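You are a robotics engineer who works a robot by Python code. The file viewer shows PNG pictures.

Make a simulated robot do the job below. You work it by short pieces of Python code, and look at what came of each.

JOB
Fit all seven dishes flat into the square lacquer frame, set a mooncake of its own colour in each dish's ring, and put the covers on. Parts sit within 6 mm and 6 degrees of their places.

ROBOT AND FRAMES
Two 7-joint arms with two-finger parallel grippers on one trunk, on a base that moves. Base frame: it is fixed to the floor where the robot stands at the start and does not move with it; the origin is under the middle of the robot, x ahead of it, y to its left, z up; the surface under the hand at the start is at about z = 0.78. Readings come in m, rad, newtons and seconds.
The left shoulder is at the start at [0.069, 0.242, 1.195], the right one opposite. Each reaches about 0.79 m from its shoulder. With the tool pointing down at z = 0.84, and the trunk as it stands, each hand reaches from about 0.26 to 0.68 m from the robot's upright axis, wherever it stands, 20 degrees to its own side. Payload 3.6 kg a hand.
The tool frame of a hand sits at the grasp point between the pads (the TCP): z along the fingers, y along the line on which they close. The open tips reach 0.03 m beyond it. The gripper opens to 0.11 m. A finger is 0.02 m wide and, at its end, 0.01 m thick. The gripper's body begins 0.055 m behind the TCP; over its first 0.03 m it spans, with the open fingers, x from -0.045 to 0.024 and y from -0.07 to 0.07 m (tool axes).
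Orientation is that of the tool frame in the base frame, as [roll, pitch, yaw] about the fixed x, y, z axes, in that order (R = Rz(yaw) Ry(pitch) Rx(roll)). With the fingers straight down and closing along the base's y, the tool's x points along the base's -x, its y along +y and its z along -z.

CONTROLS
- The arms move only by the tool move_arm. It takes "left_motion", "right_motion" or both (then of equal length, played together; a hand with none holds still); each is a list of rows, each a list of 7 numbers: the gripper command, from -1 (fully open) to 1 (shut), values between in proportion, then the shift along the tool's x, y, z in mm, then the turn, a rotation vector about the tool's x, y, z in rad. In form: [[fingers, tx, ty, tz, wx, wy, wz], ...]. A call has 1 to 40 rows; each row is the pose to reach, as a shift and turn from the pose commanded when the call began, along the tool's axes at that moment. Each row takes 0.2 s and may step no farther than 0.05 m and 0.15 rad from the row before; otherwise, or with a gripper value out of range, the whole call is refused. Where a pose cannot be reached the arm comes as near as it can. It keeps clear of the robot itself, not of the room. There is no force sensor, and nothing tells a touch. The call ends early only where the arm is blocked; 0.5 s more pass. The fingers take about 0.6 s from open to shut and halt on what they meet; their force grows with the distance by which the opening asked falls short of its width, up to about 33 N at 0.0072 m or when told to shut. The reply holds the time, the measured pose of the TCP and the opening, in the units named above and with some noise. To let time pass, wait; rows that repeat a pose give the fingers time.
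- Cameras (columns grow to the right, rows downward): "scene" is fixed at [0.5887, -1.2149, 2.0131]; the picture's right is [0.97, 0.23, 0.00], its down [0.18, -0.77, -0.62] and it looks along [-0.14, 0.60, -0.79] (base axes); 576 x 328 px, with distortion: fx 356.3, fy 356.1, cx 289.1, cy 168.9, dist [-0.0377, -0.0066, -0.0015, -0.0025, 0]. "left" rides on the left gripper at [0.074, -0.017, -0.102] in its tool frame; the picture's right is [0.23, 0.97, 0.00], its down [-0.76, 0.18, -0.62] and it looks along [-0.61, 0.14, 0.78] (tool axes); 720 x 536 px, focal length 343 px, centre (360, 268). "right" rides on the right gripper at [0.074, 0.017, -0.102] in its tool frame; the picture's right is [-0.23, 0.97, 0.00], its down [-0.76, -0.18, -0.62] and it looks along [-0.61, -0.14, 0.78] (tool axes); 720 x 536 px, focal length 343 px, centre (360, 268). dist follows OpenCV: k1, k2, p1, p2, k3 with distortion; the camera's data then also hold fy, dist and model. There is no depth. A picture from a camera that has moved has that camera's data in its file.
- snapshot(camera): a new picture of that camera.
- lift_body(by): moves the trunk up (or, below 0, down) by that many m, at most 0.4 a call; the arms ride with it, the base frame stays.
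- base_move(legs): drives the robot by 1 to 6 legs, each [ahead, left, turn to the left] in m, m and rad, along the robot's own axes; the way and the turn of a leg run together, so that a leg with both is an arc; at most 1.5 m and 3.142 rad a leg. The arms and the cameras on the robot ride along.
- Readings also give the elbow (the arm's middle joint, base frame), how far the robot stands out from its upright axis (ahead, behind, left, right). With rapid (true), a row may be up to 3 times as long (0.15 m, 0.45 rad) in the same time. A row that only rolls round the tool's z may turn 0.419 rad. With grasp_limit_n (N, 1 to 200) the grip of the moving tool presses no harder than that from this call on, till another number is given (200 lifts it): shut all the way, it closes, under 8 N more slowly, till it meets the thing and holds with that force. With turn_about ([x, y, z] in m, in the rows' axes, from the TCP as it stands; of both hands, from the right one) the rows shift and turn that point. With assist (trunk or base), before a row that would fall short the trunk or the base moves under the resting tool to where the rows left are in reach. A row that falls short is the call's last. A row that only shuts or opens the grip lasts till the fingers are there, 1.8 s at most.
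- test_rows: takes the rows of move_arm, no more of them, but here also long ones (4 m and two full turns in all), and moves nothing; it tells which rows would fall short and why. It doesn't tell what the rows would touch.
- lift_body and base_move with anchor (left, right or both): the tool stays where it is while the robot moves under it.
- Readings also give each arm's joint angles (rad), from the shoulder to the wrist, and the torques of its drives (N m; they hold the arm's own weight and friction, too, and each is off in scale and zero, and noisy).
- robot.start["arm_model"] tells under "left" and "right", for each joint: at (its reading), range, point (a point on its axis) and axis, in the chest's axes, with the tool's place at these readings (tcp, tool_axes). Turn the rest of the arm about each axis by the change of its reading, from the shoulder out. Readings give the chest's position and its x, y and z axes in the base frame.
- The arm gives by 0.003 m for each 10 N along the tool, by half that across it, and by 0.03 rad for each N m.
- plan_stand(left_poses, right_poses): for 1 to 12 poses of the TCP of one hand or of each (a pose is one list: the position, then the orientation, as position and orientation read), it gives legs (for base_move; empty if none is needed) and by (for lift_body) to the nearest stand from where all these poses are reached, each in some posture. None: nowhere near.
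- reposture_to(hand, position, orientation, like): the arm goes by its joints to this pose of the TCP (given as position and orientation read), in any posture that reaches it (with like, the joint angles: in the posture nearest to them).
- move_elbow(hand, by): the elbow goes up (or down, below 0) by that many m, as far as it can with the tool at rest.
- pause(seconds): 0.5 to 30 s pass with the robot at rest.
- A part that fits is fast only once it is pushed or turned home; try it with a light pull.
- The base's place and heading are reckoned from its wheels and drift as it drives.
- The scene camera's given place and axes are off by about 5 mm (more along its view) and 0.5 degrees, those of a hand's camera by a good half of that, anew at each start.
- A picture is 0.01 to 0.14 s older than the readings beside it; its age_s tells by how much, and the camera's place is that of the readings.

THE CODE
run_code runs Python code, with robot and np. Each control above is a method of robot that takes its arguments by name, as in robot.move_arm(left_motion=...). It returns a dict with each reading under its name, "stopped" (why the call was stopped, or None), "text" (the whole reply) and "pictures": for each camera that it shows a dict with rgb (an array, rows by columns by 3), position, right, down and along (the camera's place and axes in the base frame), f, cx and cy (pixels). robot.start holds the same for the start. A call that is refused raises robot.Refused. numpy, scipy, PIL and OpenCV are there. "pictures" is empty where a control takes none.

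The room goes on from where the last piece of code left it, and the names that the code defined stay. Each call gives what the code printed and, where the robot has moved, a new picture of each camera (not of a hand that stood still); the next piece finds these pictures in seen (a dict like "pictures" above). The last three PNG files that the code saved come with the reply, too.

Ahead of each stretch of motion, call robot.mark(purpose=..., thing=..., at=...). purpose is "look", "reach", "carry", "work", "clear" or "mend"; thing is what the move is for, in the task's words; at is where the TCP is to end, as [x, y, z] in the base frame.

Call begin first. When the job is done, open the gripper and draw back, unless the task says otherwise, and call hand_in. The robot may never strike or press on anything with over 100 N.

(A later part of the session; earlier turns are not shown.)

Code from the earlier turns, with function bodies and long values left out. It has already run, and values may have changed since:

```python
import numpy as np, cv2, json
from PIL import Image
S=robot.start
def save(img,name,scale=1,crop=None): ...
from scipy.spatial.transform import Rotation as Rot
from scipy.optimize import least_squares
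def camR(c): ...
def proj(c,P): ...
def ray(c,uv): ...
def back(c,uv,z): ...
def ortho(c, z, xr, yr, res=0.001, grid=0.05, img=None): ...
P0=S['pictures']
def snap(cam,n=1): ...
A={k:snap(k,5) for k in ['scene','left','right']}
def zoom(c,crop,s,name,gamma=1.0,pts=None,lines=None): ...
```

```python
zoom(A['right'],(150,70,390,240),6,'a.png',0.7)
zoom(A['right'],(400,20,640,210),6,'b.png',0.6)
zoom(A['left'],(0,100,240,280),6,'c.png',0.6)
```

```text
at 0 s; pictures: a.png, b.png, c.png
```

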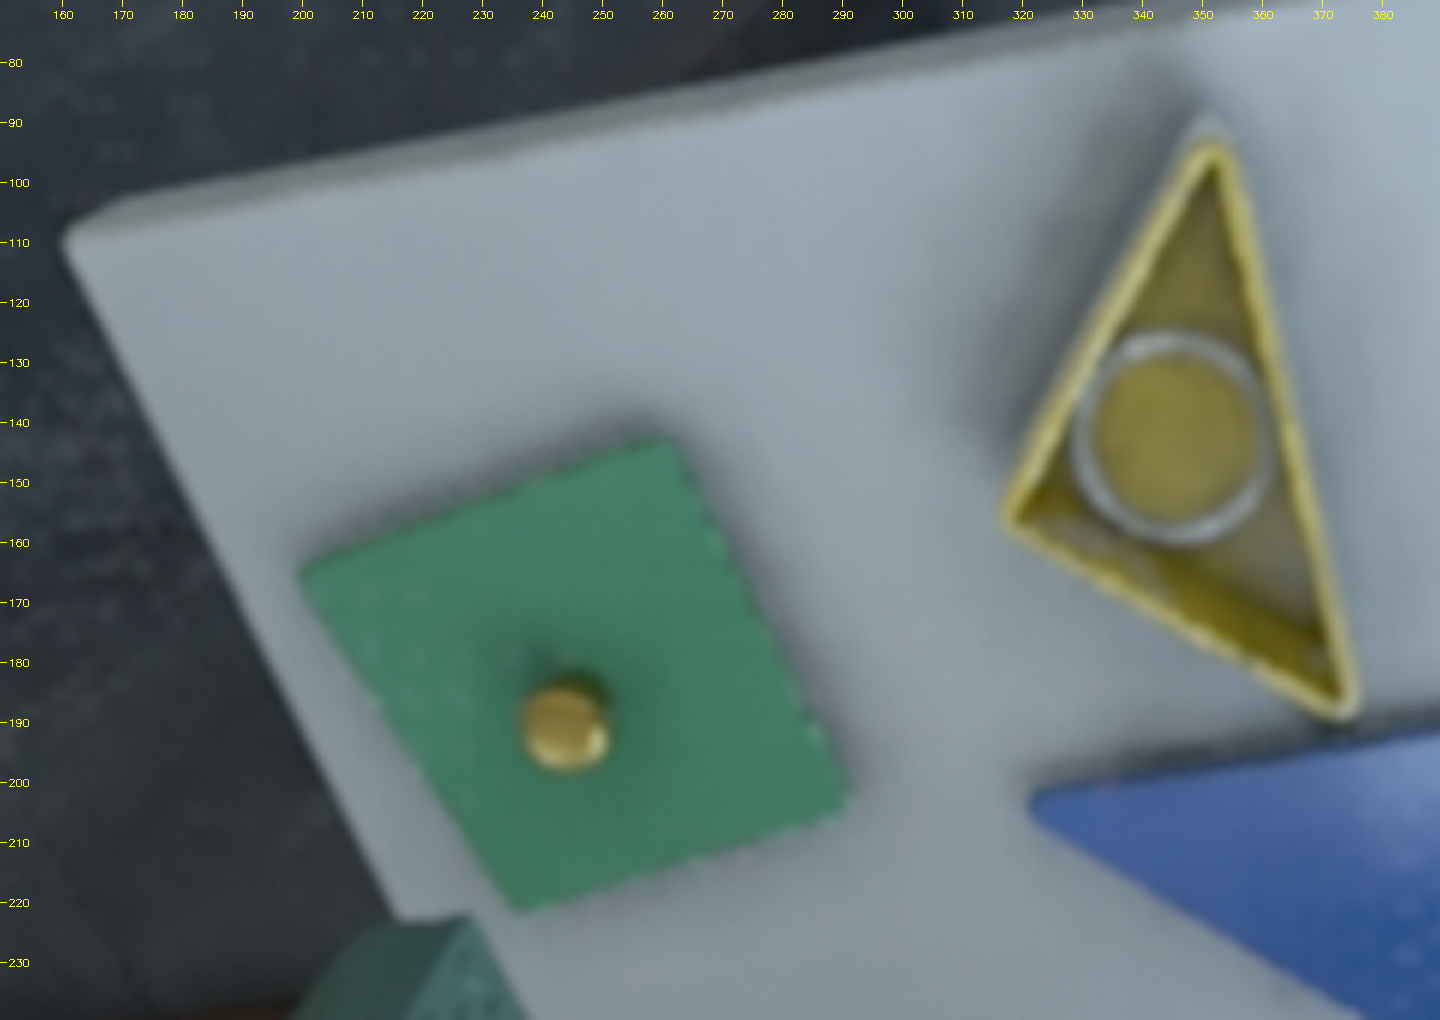

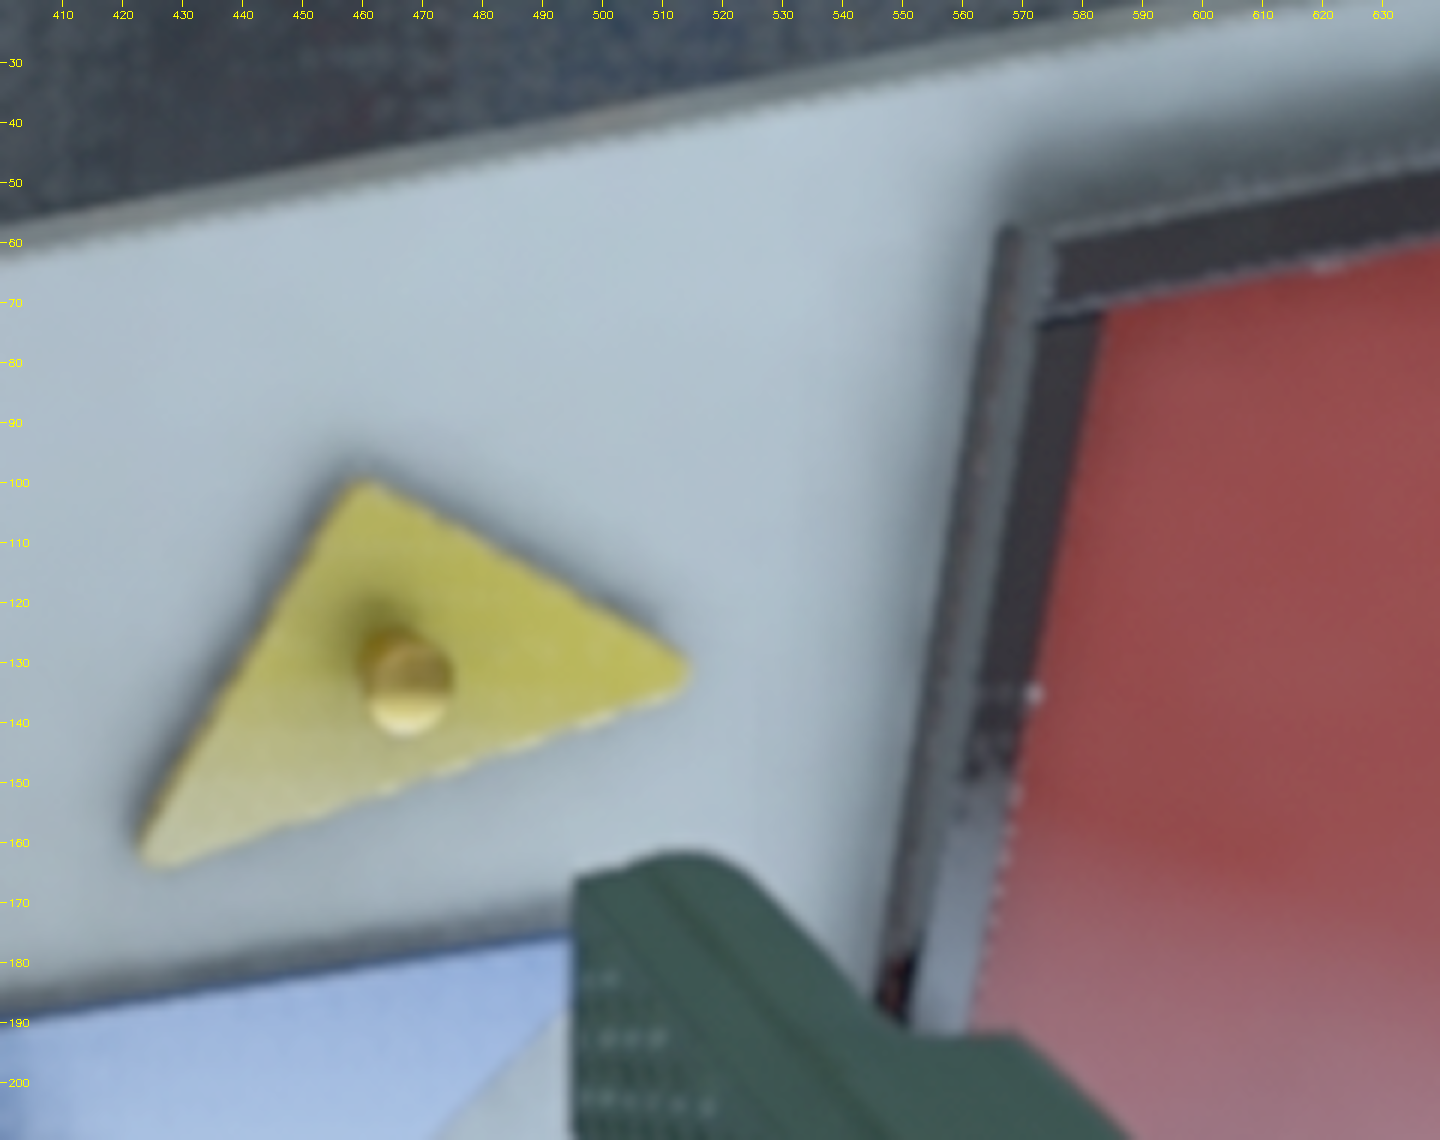

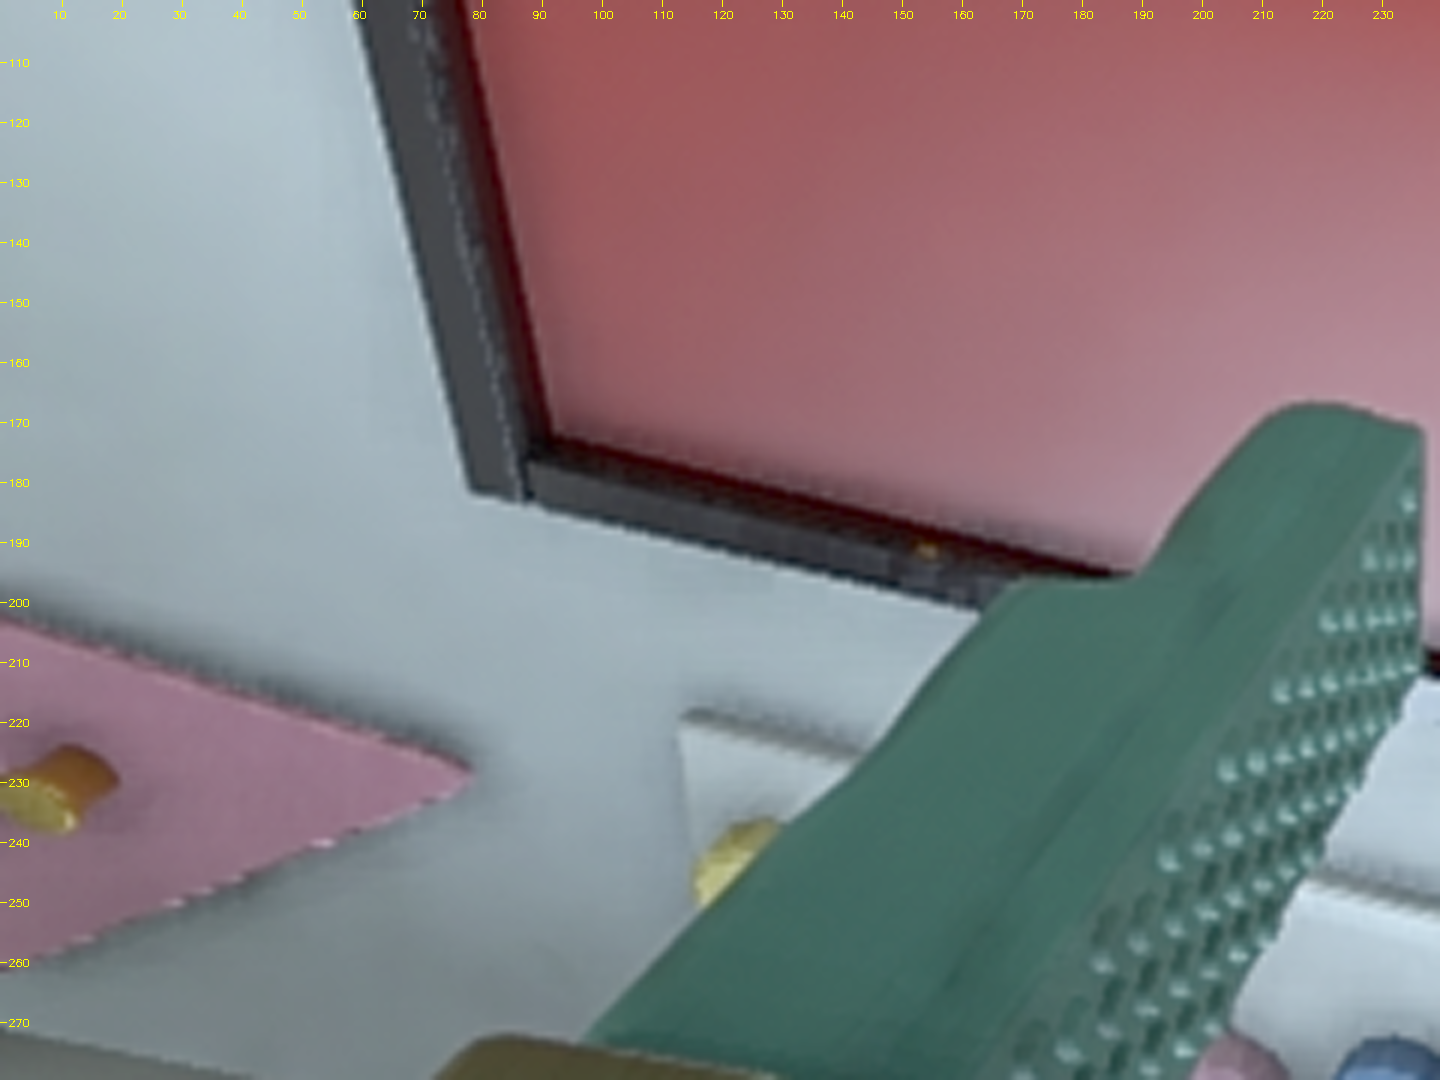

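```python
def hgt(c,b,t,z0=0.78):
    B=back(c,b,z0)[0]
    r=least_squares(lambda h:proj(c,B+[0,0,h[0]])-t,[0.02])
    return B.round(4),r.x.round(4),r.fun.round(1)
L=A['left'];R_=A['right']
print('yel',hgt(L,(604.5,141.5),(616,147.5)),hgt(L,(598,194),(610,205)),hgt(L,(677,119),(693,126)))
print('pink',hgt(L,(309.5,250),(307,261)),hgt(L,(382,266.5),(382.5,277)))
print('frame in',hgt(L,(91.3,171.8),(87.5,176),0.784),hgt(L,(294,221),(293.5,224.8),0.784))
print('frame out',hgt(R_,(566,57.5),(574,59)))
print('cake',hgt(L,(264,262.3),(263.5,268),0.785), hgt(L,(232.5,272.3),(231,277.8),0.785))
print('knob',hgt(L,(548.5,119),(553.5,121.7),0.787),hgt(L,(13,227.5),(5,234.5),0.787))
print('cake dia',np.linalg.norm(np.diff(back(L,[(253.5,273),(274,276)],0.80),axis=0)))
print('knob dia',np.linalg.norm(np.diff(back(L,[(557,114.5),(550,128.7)],0.81),axis=0)))
print('frame corners top', back(L,[(87.5,176),(293.5,224.8)],0.796),back(R_,[(583.5,71.2)],0.796), back(L,[(78,181.5),(301,234)],0.796))
print('green',back(L,[(407.5,6),(489.5,42.5),(446.5,130.5),(374,102)],0.81))
print('blue',back(L,[(347.5,127.5),(529,191.5),(403.5,242.5)],0.81))
print('ring',back(L,[(407,70),(445.3,70),(428,48),(424,91.8)],0.783))
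for z in [0.77,0.775,0.78,0.785]:
    print(z,back(L,[(87.5,176),(293.5,224.8)],z+0.016).round(4),back(R_,[(583.5,71.2)],z+0.016).round(4))
for p in [[0.715,0.24,0.83],[0.69,-0.70,0.82],[0.72,-0.3,0.82],[0.6,0.26,0.83]]:
    po=[p+[np.pi,0,np.pi]]
    print(p,robot.plan_stand(**({'left_poses':po} if p[1]>0 else {'right_poses':po})))
```

```text
yel (array([0.3464, 0.3114, 0.78  ]), array([0.0246]), array([-0.4,  0.7])) (array([0.4132, 0.3513, 0.78  ]), array([0.0312]), array([ 0.5, -0.6])) (array([0.3018, 0.381 , 0.78  ]), array([0.0266]), array([ 0.3, -0.6]))
pink (array([ 0.6044, -0.0363,  0.78  ]), array([0.0293]), array([0.3, 0.1])) (array([0.6105, 0.086 , 0.78  ]), array([0.0271]), array([ 0.4, -0. ]))
frame in (array([ 0.5394, -0.342 ,  0.784 ]), array([0.01]), array([-0.8, -1.2])) (array([ 0.5539, -0.0662,  0.784 ]), array([0.0104]), array([-0.6, -0.2]))
frame out (array([ 0.2516, -0.3343,  0.78  ]), array([0.0178]), array([-0.3,  0.9]))
cake (array([ 0.6421, -0.1052,  0.785 ]), array([0.0137]), array([-1.4, -0.5])) (array([ 0.6754, -0.1551,  0.785 ]), array([0.0133]), array([-0.8, -0.4]))
knob (array([0.3372, 0.2213, 0.787 ]), array([0.0131]), array([-0.3,  0.4])) (array([ 0.6593, -0.476 ,  0.787 ]), array([0.0162]), array([-0.8, -1.1]))
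cake dia 0.03275695964192414
knob dia 0.01600524931341667
frame corners top [[ 0.53971716 -0.33992825  0.796     ]
 [ 0.55291414 -0.06524986  0.796     ]] [[ 0.26595125 -0.32136601  0.796     ]] [[ 0.55106176 -0.35430793  0.796     ]
 [ 0.5663605  -0.05257324  0.796     ]]
green [[0.27173629 0.01638168 0.81      ]
 [0.28095105 0.10748309 0.81      ]
 [0.37294291 0.09784801 0.81      ]
 [0.36235633 0.00644025 0.81      ]]
blue [[ 0.39625977 -0.01693334  0.81      ]
 [ 0.42155229  0.23425311  0.81      ]
 [ 0.53738745  0.09704564  0.81      ]]
ring [[0.32695987 0.03692971 0.783     ]
 [0.31702846 0.07939108 0.783     ]
 [0.30147673 0.05283271 0.783     ]
 [0.34387783 0.06345486 0.783     ]]
0.77 [[ 0.5459 -0.3471  0.786 ]
 [ 0.5594 -0.066   0.786 ]] [[ 0.2688 -0.3162  0.786 ]]
0.775 [[ 0.5428 -0.3435  0.791 ]
 [ 0.5561 -0.0656  0.791 ]] [[ 0.2674 -0.3188  0.791 ]]
0.78 [[ 0.5397 -0.3399  0.796 ]
 [ 0.5529 -0.0652  0.796 ]] [[ 0.266  -0.3214  0.796 ]]
0.785 [[ 0.5366 -0.3364  0.801 ]
 [ 0.5497 -0.0649  0.801 ]] [[ 0.2646 -0.324   0.801 ]]
[0.715, 0.24, 0.83] {'stopped': None, 'text': 'legs: [[0.075, 0.0, 0.0], [0.0, 0.0, -0.262]]\nby: -0.1', 'legs': [[0.075, 0.0, 0.0], [0.0, 0.0, -0.262]], 'by': -0.1, 'pictures': {}}
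[0.69, -0.7, 0.82] {'stopped': None, 'text': 'legs: [[0.075, -0.375, 0.0], [0.0, 0.0, 0.262]]\nby: -0.1', 'legs': [[0.075, -0.375, 0.0], [0.0, 0.0, 0.262]], 'by': -0.1, 'pictures': {}}
[0.72, -0.3, 0.82] {'stopped': None, 'text': 'legs: [[0.15, -0.075, 0.0], [0.0, 0.0, 0.262]]\nby: 0.0', 'legs': [[0.15, -0.075, 0.0], [0.0, 0.0, 0.262]], 'by': 0.0, 'pictures': {}}
[0.6, 0.26, 0.83] {'stopped': None, 'text': 'legs: []\nby: -0.2', 'legs': [], 'by': -0.2, 'pictures': {}}
at 0 s; pictures: scene
```

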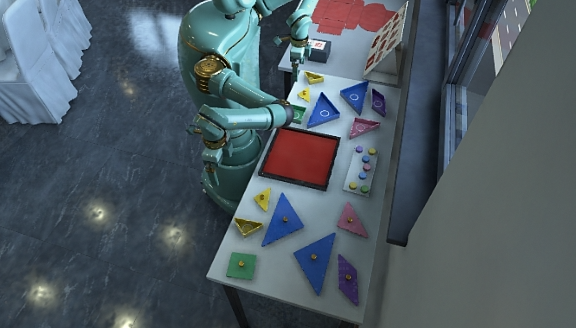

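```python
c=A['scene']
circ=lambda r,z,x0=0,y0=0:np.array([[x0+r*np.cos(t),y0+r*np.sin(t),z] for t in np.linspace(0,2*np.pi,60)])
zoom(c,(160,0,340,250),6,'a.png',0.7,lines=[proj(c,circ(0.27,0.25)),proj(c,circ(0.15,0.6)),proj(c,circ(0.12,0.78)),proj(c,[[0,0,0],[0,0,1.2]])])
def Rd(yaw): # tool down; yaw=0 is the start orientation
    return Rot.from_euler('xyz',[np.pi,0,np.pi+yaw])
for hand,pts in [('left',[[0.68,0.24,0.82],[0.64,0.26,0.82],[0.61,0.04,0.82],[0.55,-0.2,0.82],[0.45,-0.3,0.82],[0.27,-0.2,0.82],[0.65,-0.1,0.82],[0.71,-0.1,0.82]]),('right',[[0.71,-0.1,0.82],[0.71,-0.3,0.82],[0.66,-0.47,0.82],[0.57,-0.66,0.82],[0.31,-0.745,0.82],[0.69,-0.7,0.82]])]:
    for p in pts:
        po=[p+[np.pi,0,np.pi]]
        print(hand,p,robot.plan_stand(**{hand+'_poses':po})['text'].replace('\n',' '))
p0=np.array(S['left_position'])
d=Rd(0).inv().apply(np.array([0.68,0.24,0.82])-p0)*1000
print(robot.test_rows(left_motion=[[-1,*d,0,0,0]])['text'])
```

```text
left [0.68, 0.24, 0.82] legs: [[0.0, 0.0, -0.262]] by: -0.2
left [0.64, 0.26, 0.82] legs: [[0.075, 0.0, 0.0]] by: -0.1
left [0.61, 0.04, 0.82] legs: [[0.075, 0.0, 0.0]] by: -0.1
left [0.55, -0.2, 0.82] legs: [[0.15, -0.15, 0.0]] by: 0.0
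left [0.45, -0.3, 0.82] legs: [[0.075, -0.15, 0.0]] by: -0.1
left [0.27, -0.2, 0.82] legs: [[0.0, -0.075, 0.0]] by: 0.0
left [0.65, -0.1, 0.82] legs: [[0.075, -0.075, 0.0], [0.0, 0.0, -0.262]] by: -0.1
left [0.71, -0.1, 0.82] legs: [[0.075, -0.075, 0.0], [0.0, 0.0, -0.524]] by: -0.1
right [0.71, -0.1, 0.82] legs: [[0.15, 0.0, 0.0], [0.0, 0.0, 0.262]] by: 0.0
right [0.71, -0.3, 0.82] legs: [[0.15, 0.0, 0.0], [0.0, 0.0, 0.262]] by: 0.0
right [0.66, -0.47, 0.82] legs: [[0.15, -0.15, 0.0]] by: 0.0
right [0.57, -0.66, 0.82] legs: [[0.15, -0.15, 0.0]] by: 0.0
right [0.31, -0.745, 0.82] legs: [[0.0, -0.075, 0.0]] by: -0.1
right [0.69, -0.7, 0.82] legs: [[0.075, -0.375, 0.0], [0.0, 0.0, 0.262]] by: -0.1
left hand would fall short: row 1 (row 1: the arm is stretched; short by 0.045 m and 0.0 rad; the last pose is in reach with the trunk moved by -0.15 m; with assist the robot looks for a place from which the rows are in reach)
at 0 s; pictures: scene, a.png
```

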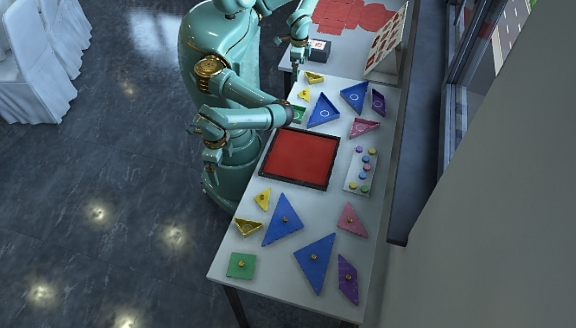

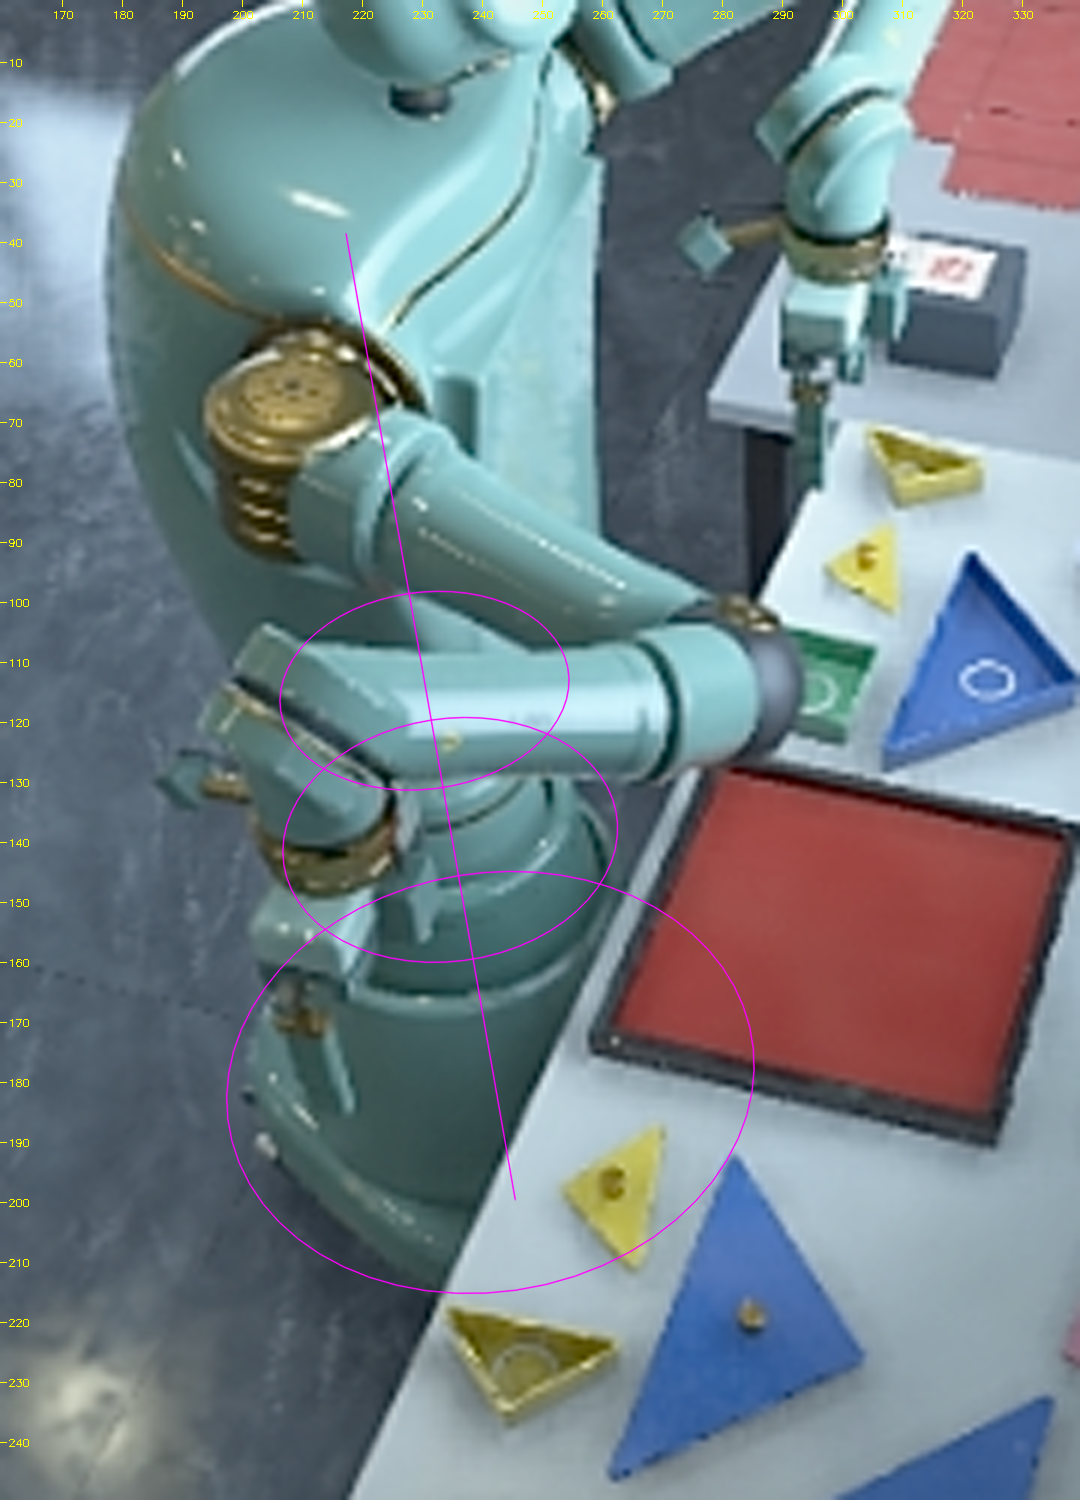

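```python
for x in [0.62,0.64,0.66,0.68,0.70,0.72,0.74,0.77,0.80]:
    d=Rd(0).inv().apply(np.array([x,0.24,0.82])-p0)*1000
    print(x,robot.test_rows(left_motion=[[-1,*d,0,0,0]])['text'][35:220])
for z in [0.6,0.7,0.9,1.0]:
  for x in [0.68,0.72]:
    d=Rd(0).inv().apply(np.array([x,0.24,z])-p0)*1000
    print(x,z,robot.test_rows(left_motion=[[-1,*d,0,0,0]])['text'][35:220])
```

```text
0.62 
0.64 
0.66 row 1: the arm is stretched; short by 0.02 m and 0.0 rad; the last pose is in reach with the trunk moved by -0.1 m; with assist the robot looks for a place from which the rows are in re
0.68 row 1: the arm is stretched; short by 0.045 m and 0.0 rad; the last pose is in reach with the trunk moved by -0.15 m; with assist the robot looks for a place from which the rows are in 
0.7 row 1: the arm is stretched; short by 0.068 m and 0.0 rad; the last pose is in reach with the trunk moved by -0.2 m; with assist the robot looks for a place from which the rows are in r
0.72 row 1: the arm is stretched; short by 0.092 m and 0.0 rad; the last pose is in reach with the trunk moved by -0.25 m; with assist the robot looks for a place from which the rows are in 
0.74 row 1: the arm is stretched; short by 0.116 m and 0.0 rad; the last pose is in reach with the trunk moved by -0.3 m; with assist the robot looks for a place from which the rows are in r
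0.77 row 1: the arm is stretched; short by 0.15 m and 0.0 rad; the last pose is in reach with the trunk moved by -0.25 m; with assist the robot looks for a place from which the rows are in r
0.8 row 1: the arm is stretched; short by 0.185 m and 0.0 rad; no clear posture reaches the last pose from here; it does with the base 0.1 m ahead and 0.0 to the left and the trunk moved by
0.68 0.6 row 1: the arm is stretched; short by 0.161 m and 0.0 rad; the last pose is in reach with the trunk moved by -0.25 m; with assist the robot looks for a place from which the rows are in 
0.72 0.6 row 1: the arm is stretched; short by 0.199 m and 0.0 rad; the last pose is in reach with the trunk moved by -0.3 m; with assist the robot looks for a place from which the rows are in r
0.68 0.7 row 1: the arm is stretched; short by 0.1 m and 0.0 rad; the last pose is in reach with the trunk moved by -0.2 m; with assist the robot looks for a place from which the rows are in rea
0.72 0.7 row 1: the arm is stretched; short by 0.144 m and 0.0 rad; the last pose is in reach with the trunk moved by -0.25 m; with assist the robot looks for a place from which the rows are in 
0.68 0.9 row 1: the arm is stretched; short by 0.02 m and 0.0 rad; the last pose is in reach with the trunk moved by -0.15 m; with assist the robot looks for a place from which the rows are in r
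0.72 0.9 row 1: the arm is stretched; short by 0.07 m and 0.0 rad; the last pose is in reach with the trunk moved by -0.15 m; with assist the robot looks for a place from which the rows are in r
0.68 1.0 row 1: the arm is stretched; short by 0.008 m and 0.0 rad; the last pose is in reach with the trunk moved by -0.05 m; with assist the robot looks for a place from which the rows are in 
0.72 1.0 row 1: the arm is stretched; short by 0.059 m and 0.0 rad; the last pose is in reach with the trunk moved by -0.2 m; with assist the robot looks for a place from which the rows are in r
at 0 s; pictures: scene
```

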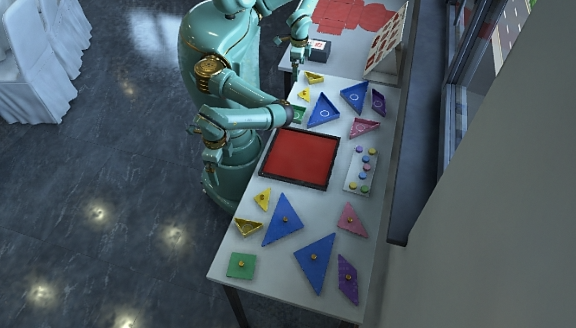

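```python
lib=r'''
import numpy as np, cv2
from scipy.ndimage import map_coordinates, gaussian_filter1d
from scipy.spatial.transform import Rotation as Rot
from scipy.optimize import least_squares
s2=np.sqrt(2)
def nominal(kind,q):
    if kind in 'LMS':
        h={'L':2*q,'M':s2*q,'S':q}[kind]; r=h*(s2-1)
        return np.array([[h-r,0],[-r,h],[-r,-h]])
    if kind=='Q': return np.array([[1,1],[-1,1],[-1,-1],[1,-1]])*q/s2
    if kind=='P': return np.array([[-.5,1.5],[-.5,-.5],[.5,-1.5],[.5,.5]])*q
    if kind=='F': return np.array([[1,1],[-1,1],[-1,-1],[1,-1]])*q
def normals(V):
    e=np.roll(V,-1,0)-V; e=e/np.linalg.norm(e,axis=1)[:,None]
    return np.c_[e[:,1],-e[:,0]]
def inset(V,d):
    n=normals(V); m=np.roll(n,1,0)
    return V-d*(n+m)/(1+(n*m).sum(1))[:,None]
def T4(p,R):
    T=np.eye(4);T[:3,:3]=R;T[:3,3]=p;return T
def Rz(a): 
    c,s=np.cos(a),np.sin(a); return np.array([[c,-s,0],[s,c,0],[0,0,1.]])
def rv(v): return cv2.Rodrigues(np.array(v,float))[0]
def D6(v): return T4(v[:3],rv(v[3:6]))
def app(T,P): return np.asarray(P)@T[:3,:3].T+T[:3,3]
def inv(T): return T4(-T[:3,:3].T@T[:3,3],T[:3,:3].T)
def z3(V,z): return np.c_[V,np.full(len(V),z)]
'''
exec(lib)
# shape / world parameters
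G=dict(q=0.0675,d=0.003,t=0.003,H=0.029,hf=0.003,rr=0.0205,zt=0.78,Fi=0.1375,Fw=0.012,Fh=0.016,Ff=0.005,cd=0.002,ch=0.007,kr=0.008,kh=0.016,mr=0.0165,mh=0.015,tray=0.005)
rad=np.radians
# objects: kind, class, pose x,y,yaw, 'on' (support)
O={'frame':dict(k='F',c='frame',p=[0.409,-0.196,rad(-2.75)],on='table'),
'B1':dict(k='L',c='dish',p=[0.463,0.104,rad(-5.7)],on='table'),
'B2':dict(k='L',c='dish',p=[0.592,0.262,rad(177)],on='table'),
'PK':dict(k='M',c='dish',p=[0.646,0.047,rad(132)],on='table'),
'GR':dict(k='Q',c='dish',p=[0.322,0.058,rad(-6)],on='table'),
'PU':dict(k='P',c='dish',p=[0.716,0.237,rad(6)],on='table'),
'YL':dict(k='S',c='dish',p=[0.353,0.345,rad(-104)],on='table'),
'YR':dict(k='S',c='dish',p=[0.286,-0.599,rad(-91)],on='table'),
'cYL':dict(k='S',c='cover',p=[0.337,0.222,rad(192)],on='table'),
'cYR':dict(k='S',c='cover',p=[0.303,-0.449,rad(186)],on='table'),
'cB1':dict(k='L',c='cover',p=[0.42,-0.532,rad(-3.5)],on='table'),
'cB2':dict(k='L',c='cover',p=[0.559,-0.66,rad(176)],on='table'),
'cGR':dict(k='Q',c='cover',p=[0.308,-0.747,rad(5)],on='table'),
'cPK':dict(k='M',c='cover',p=[0.66,-0.476,rad(-143)],on='table'),
'cPU':dict(k='P',c='cover',p=[0.695,-0.71,rad(10)],on='table'),
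}
def baseZ(on,G):
    return G['zt']+{'table':0,'frame':G['Ff'],'tray':G['tray'],'dishfloor':G['Ff']+G['hf'],'dish':G['Ff']+G['H']-G.get('plug',0.004)}[on]
def objT(o,G,p=None):
    p=o['p'] if p is None else p
    return T4([p[0],p[1],baseZ(o['on'],G)],Rz(p[2]))
def circle(r,n=36):
    a=np.linspace(0,2*np.pi,n,endpoint=False); return np.c_[np.cos(a),np.sin(a)]*r
def outlines(o,G):
    k=o['k'];c=o['c']
    if c=='dish':
        V=nominal(k,G['q']); return {'rimo':z3(inset(V,G['d']-G['t']/2),G['H']),'rimi':z3(inset(V,G['d']+G['t']/2),G['H']),'ring':z3(circle(G['rr']),G['hf'])}
    if c=='cover':
        V=nominal(k,G['q']); return {'top':z3(inset(V,G['cd']),G['ch']),'knob':z3(circle(G['kr']),G['ch']+G['kh'])}
    if c=='frame':
        return {'fi':z3(nominal('F',G['Fi']),G['Fh']),'fo':z3(nominal('F',G['Fi']+G['Fw']),G['Fh']),'ff':z3(nominal('F',G['Fi']),G['Ff'])}
    if c=='cake':
        return {'ctop':z3(circle(G['mr']),G['mh'])}
def dense(V,n=8):
    W=np.r_[V,V[:1]]
    if len(V)>8: return W
    return np.concatenate([np.linspace(W[i],W[i+1],n,endpoint=False) for i in range(len(V))]+[V[:1]])
def lines_for(c,names=None):
    out=[]
    for n,o in O.items():
        if names and n not in names: continue
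        T=objT(o,G)
        for k,V in outlines(o,G).items():
            uv=proj(c,app(T,dense(V)))
            if (np.abs(uv)<5000).all(): out.append(uv)
    return out
zoom(A['left'],(0,0,720,360),2,'a.png',0.8,lines=lines_for(A['left']))
zoom(A['right'],(0,0,720,360),2,'b.png',0.7,lines=lines_for(A['right']))
zoom(A['scene'],(200,60,410,320),5,'c.png',0.8,lines=lines_for(A['scene']))
```

```text
at 0 s; pictures: a.png, b.png, c.png
```

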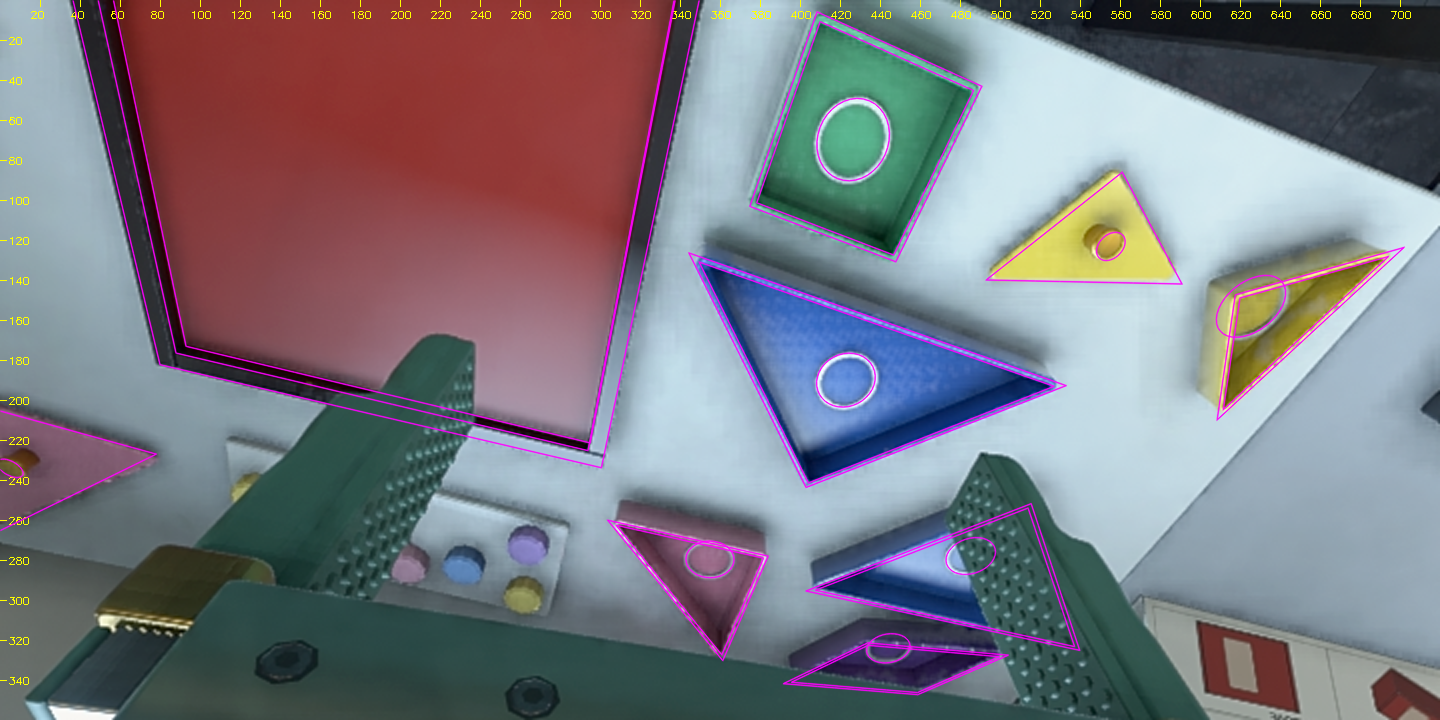

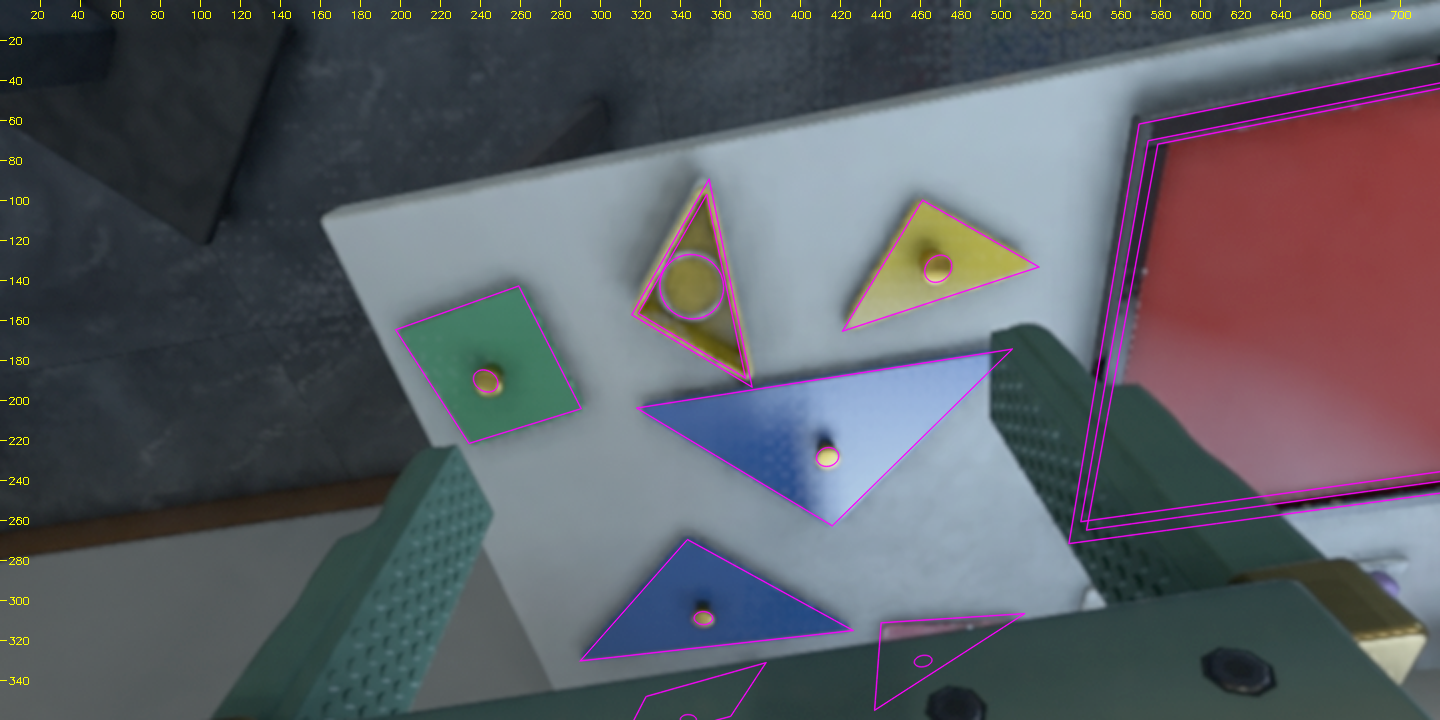

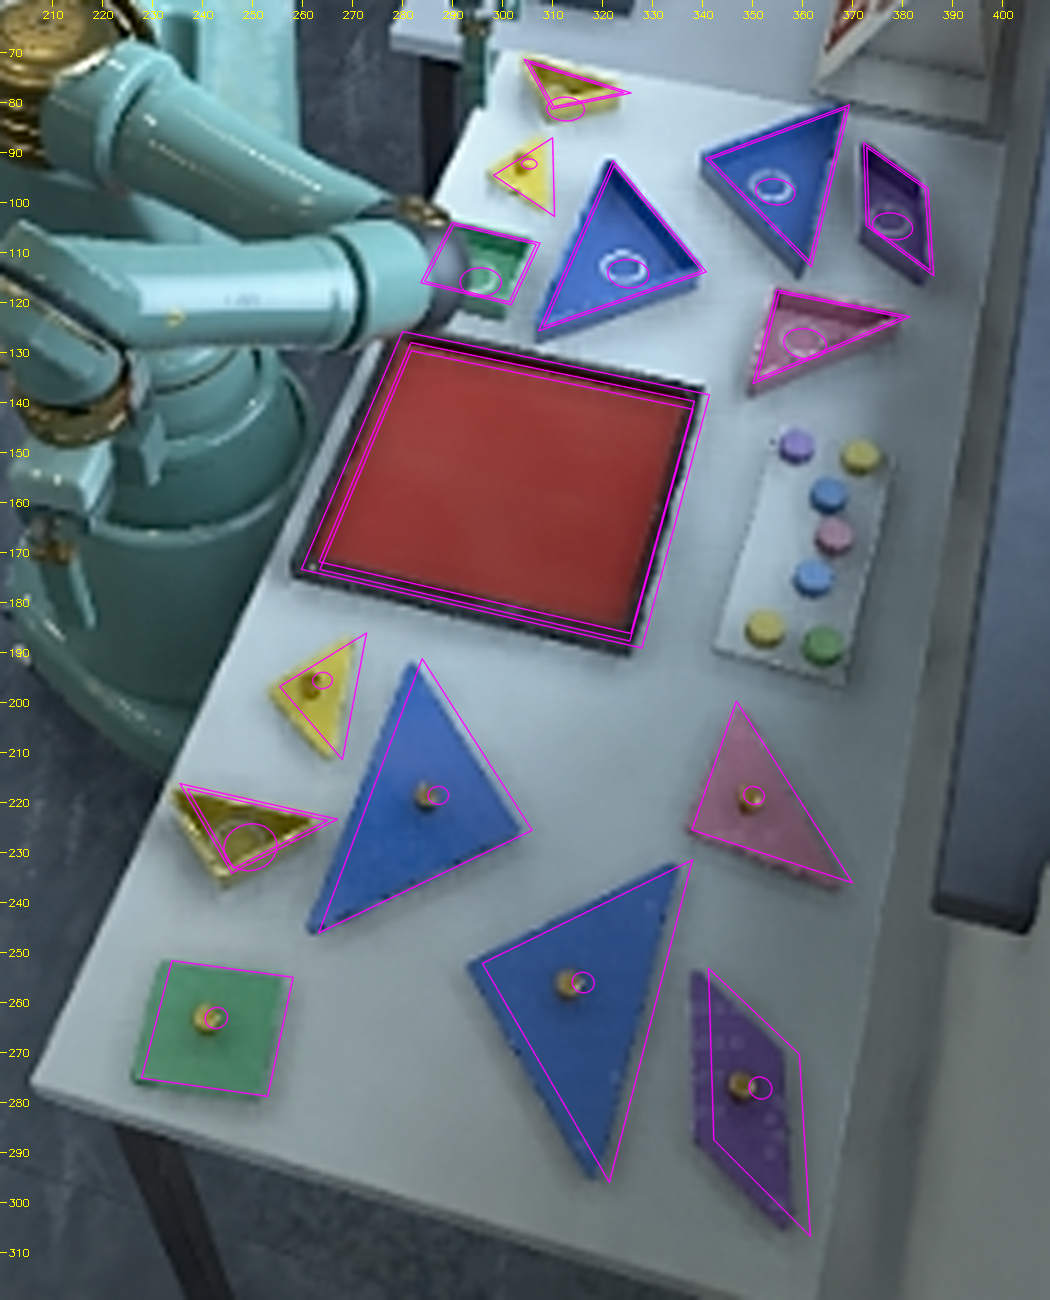

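```python
# layout (rot 180): nominal incentre in frame coords (units q) and yaw
r_=s2-1
LAY={'B1':((-2+2*r_,0),0),'B2':((0,-2+2*r_),90),'PK':((2-(2-s2),2-(2-s2)),45),'GR':((0,1),-45),'YL':((-1,2-r_),-90),'YR':((1-r_,0),180),'PU':((1.5,-0.5),0)}
def target(n,off=(0,0)):
    f=O['frame']['p']; (a,b),y=LAY[n]
    xy=np.array(f[:2])+Rz(f[2])[:2,:2]@(np.array([a,b])*G['q']+off)
    return [xy[0],xy[1],f[2]+rad(y)]
im=ortho(A['scene'],0.78,(0.15,0.9),(-0.8,0.65),0.001)
for n in LAY:
    V=app(objT(O[n],G,target(n)),z3(inset(nominal(O[n]['k'],G['q']),0.0015),0))
    cv2.polylines(im,[np.int32(np.c_[(0.65-V[:,1])*1000,(0.9-V[:,0])*1000])],True,(255,255,255),1)
    t=target(n); cv2.putText(im,n,(int((0.65-t[1])*1000)-8,int((0.9-t[0])*1000)+4),0,0.4,(255,255,255),1)
Image.fromarray(im).save('a.png')
def wrap(a): return (a+np.pi)%(2*np.pi)-np.pi
def wallgrasp(k,i,shift=0):
    V=inset(nominal(k,G['q']),G['d']); a,b=V[i],V[(i+1)%len(V)]
    e=(b-a)/np.linalg.norm(b-a); com=V.mean(0)
    g=a+e*((com-a)@e+shift)
    return g,np.arctan2(e[1],e[0])
def gpose(n,i,p,psi_near,shift=0):
    g,th=wallgrasp(O[n]['k'],i,shift)
    xy=np.array(p[:2])+Rz(p[2])[:2,:2]@g; psi=p[2]+th
    psi=psi+np.pi*np.round((psi_near-psi)/np.pi)
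    return xy,psi
PLAN=[('B1',0,-50),('B2',2,42),('PU',3,-84),('GR',0,-6),('YL',1,-14),('PK',2,-3)]
def emul(hand,way,stand):
    p0=np.array(S[hand+'_position']); rows=[]; last=0
    for x,y,z,psi in way:
        pb=Rz(-stand[2])@(np.array([x,y,z])-[stand[0],stand[1],0]); ps=psi-stand[2]
        d=Rd(0).inv().apply(pb-p0)*1000
        rows.append([-1,*d,0,0,-ps])
    return robot.test_rows(**{hand+'_motion':rows})['text']
stand=(0.03,-0.08,rad(-28))
for n,i,ps in PLAN:
    a,pa=gpose(n,i,O[n]['p'],rad(ps)); t=target(n); b,pb=gpose(n,i,t,pa+wrap(t[2]-O[n]['p'][2]))
    print(n,a.round(3),round(np.degrees(pa)),b.round(3),round(np.degrees(pb)))
    print('   ',emul('left',[(*a,0.9,pa),(*a,0.825,pa),(*a,0.88,pa),(*b,0.88,pb),(*b,0.83,pb)],stand))
for ps in [-1,179]:
    n='YR';a,pa=gpose(n,1,O[n]['p'],rad(ps)); t=target(n); b,pb=gpose(n,1,t,pa+wrap(t[2]-O[n]['p'][2]))
    print(n,a.round(3),round(np.degrees(pa)),b.round(3),round(np.degrees(pb)))
    print('   ',emul('right',[(*a,0.95,pa/2),(*a,0.9,pa),(*a,0.825,pa),(*a,0.88,pa),(*b,0.88,pb),(*b,0.83,pb)],stand))
```

```text
B1 [0.499 0.143] -51 [ 0.364 -0.151] -48
    every row is in reach
B2 [0.562 0.306] 42 [ 0.449 -0.245] -48
    every row is in reach
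PU [0.744 0.272] -39 [ 0.542 -0.204] -48
    every row is in reach
GR [0.327 0.102] -6 [ 0.445 -0.099] -48
    left hand would fall short: row 1, 2, 3, 4 (row 1: joint 4 at its end (1 is at the shoulder); short by 0.247 m and 0.227 rad; another posture of the arm reaches the last pose; with assist the robot looks for a place from which the rows are in reach)
YL [0.359 0.369] -14 [ 0.348 -0.061] -3
    left hand would fall short: row 1, 2, 3, 4, 5 (row 1: joint 4 at its end (1 is at the shoulder); short by 0.491 m and 0.175 rad; another posture of the arm reaches the last pose; with assist the robot looks for a place from which the rows are in reach)
PK [0.653 0.083] -3 [ 0.545 -0.112] -93
    every row is in reach
YR [ 0.286 -0.574] -1 [ 0.473 -0.199] -93
    right hand would fall short: row 5, 6 (row 5: joint 2, 3 at its end (1 is at the shoulder); short by 0.398 m and 1.501 rad; another posture of the arm reaches the last pose; with assist the robot looks for a place from which the rows are in reach)
YR [ 0.286 -0.574] 179 [ 0.473 -0.199] 87
    right hand would fall short: row 5, 6 (row 5: joint 2, 3 at its end (1 is at the shoulder); short by 0.397 m and 1.501 rad; another posture of the arm reaches the last pose; with assist the robot looks for a place from which the rows are in reach)
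at 0 s; pictures: scene, a.png
```

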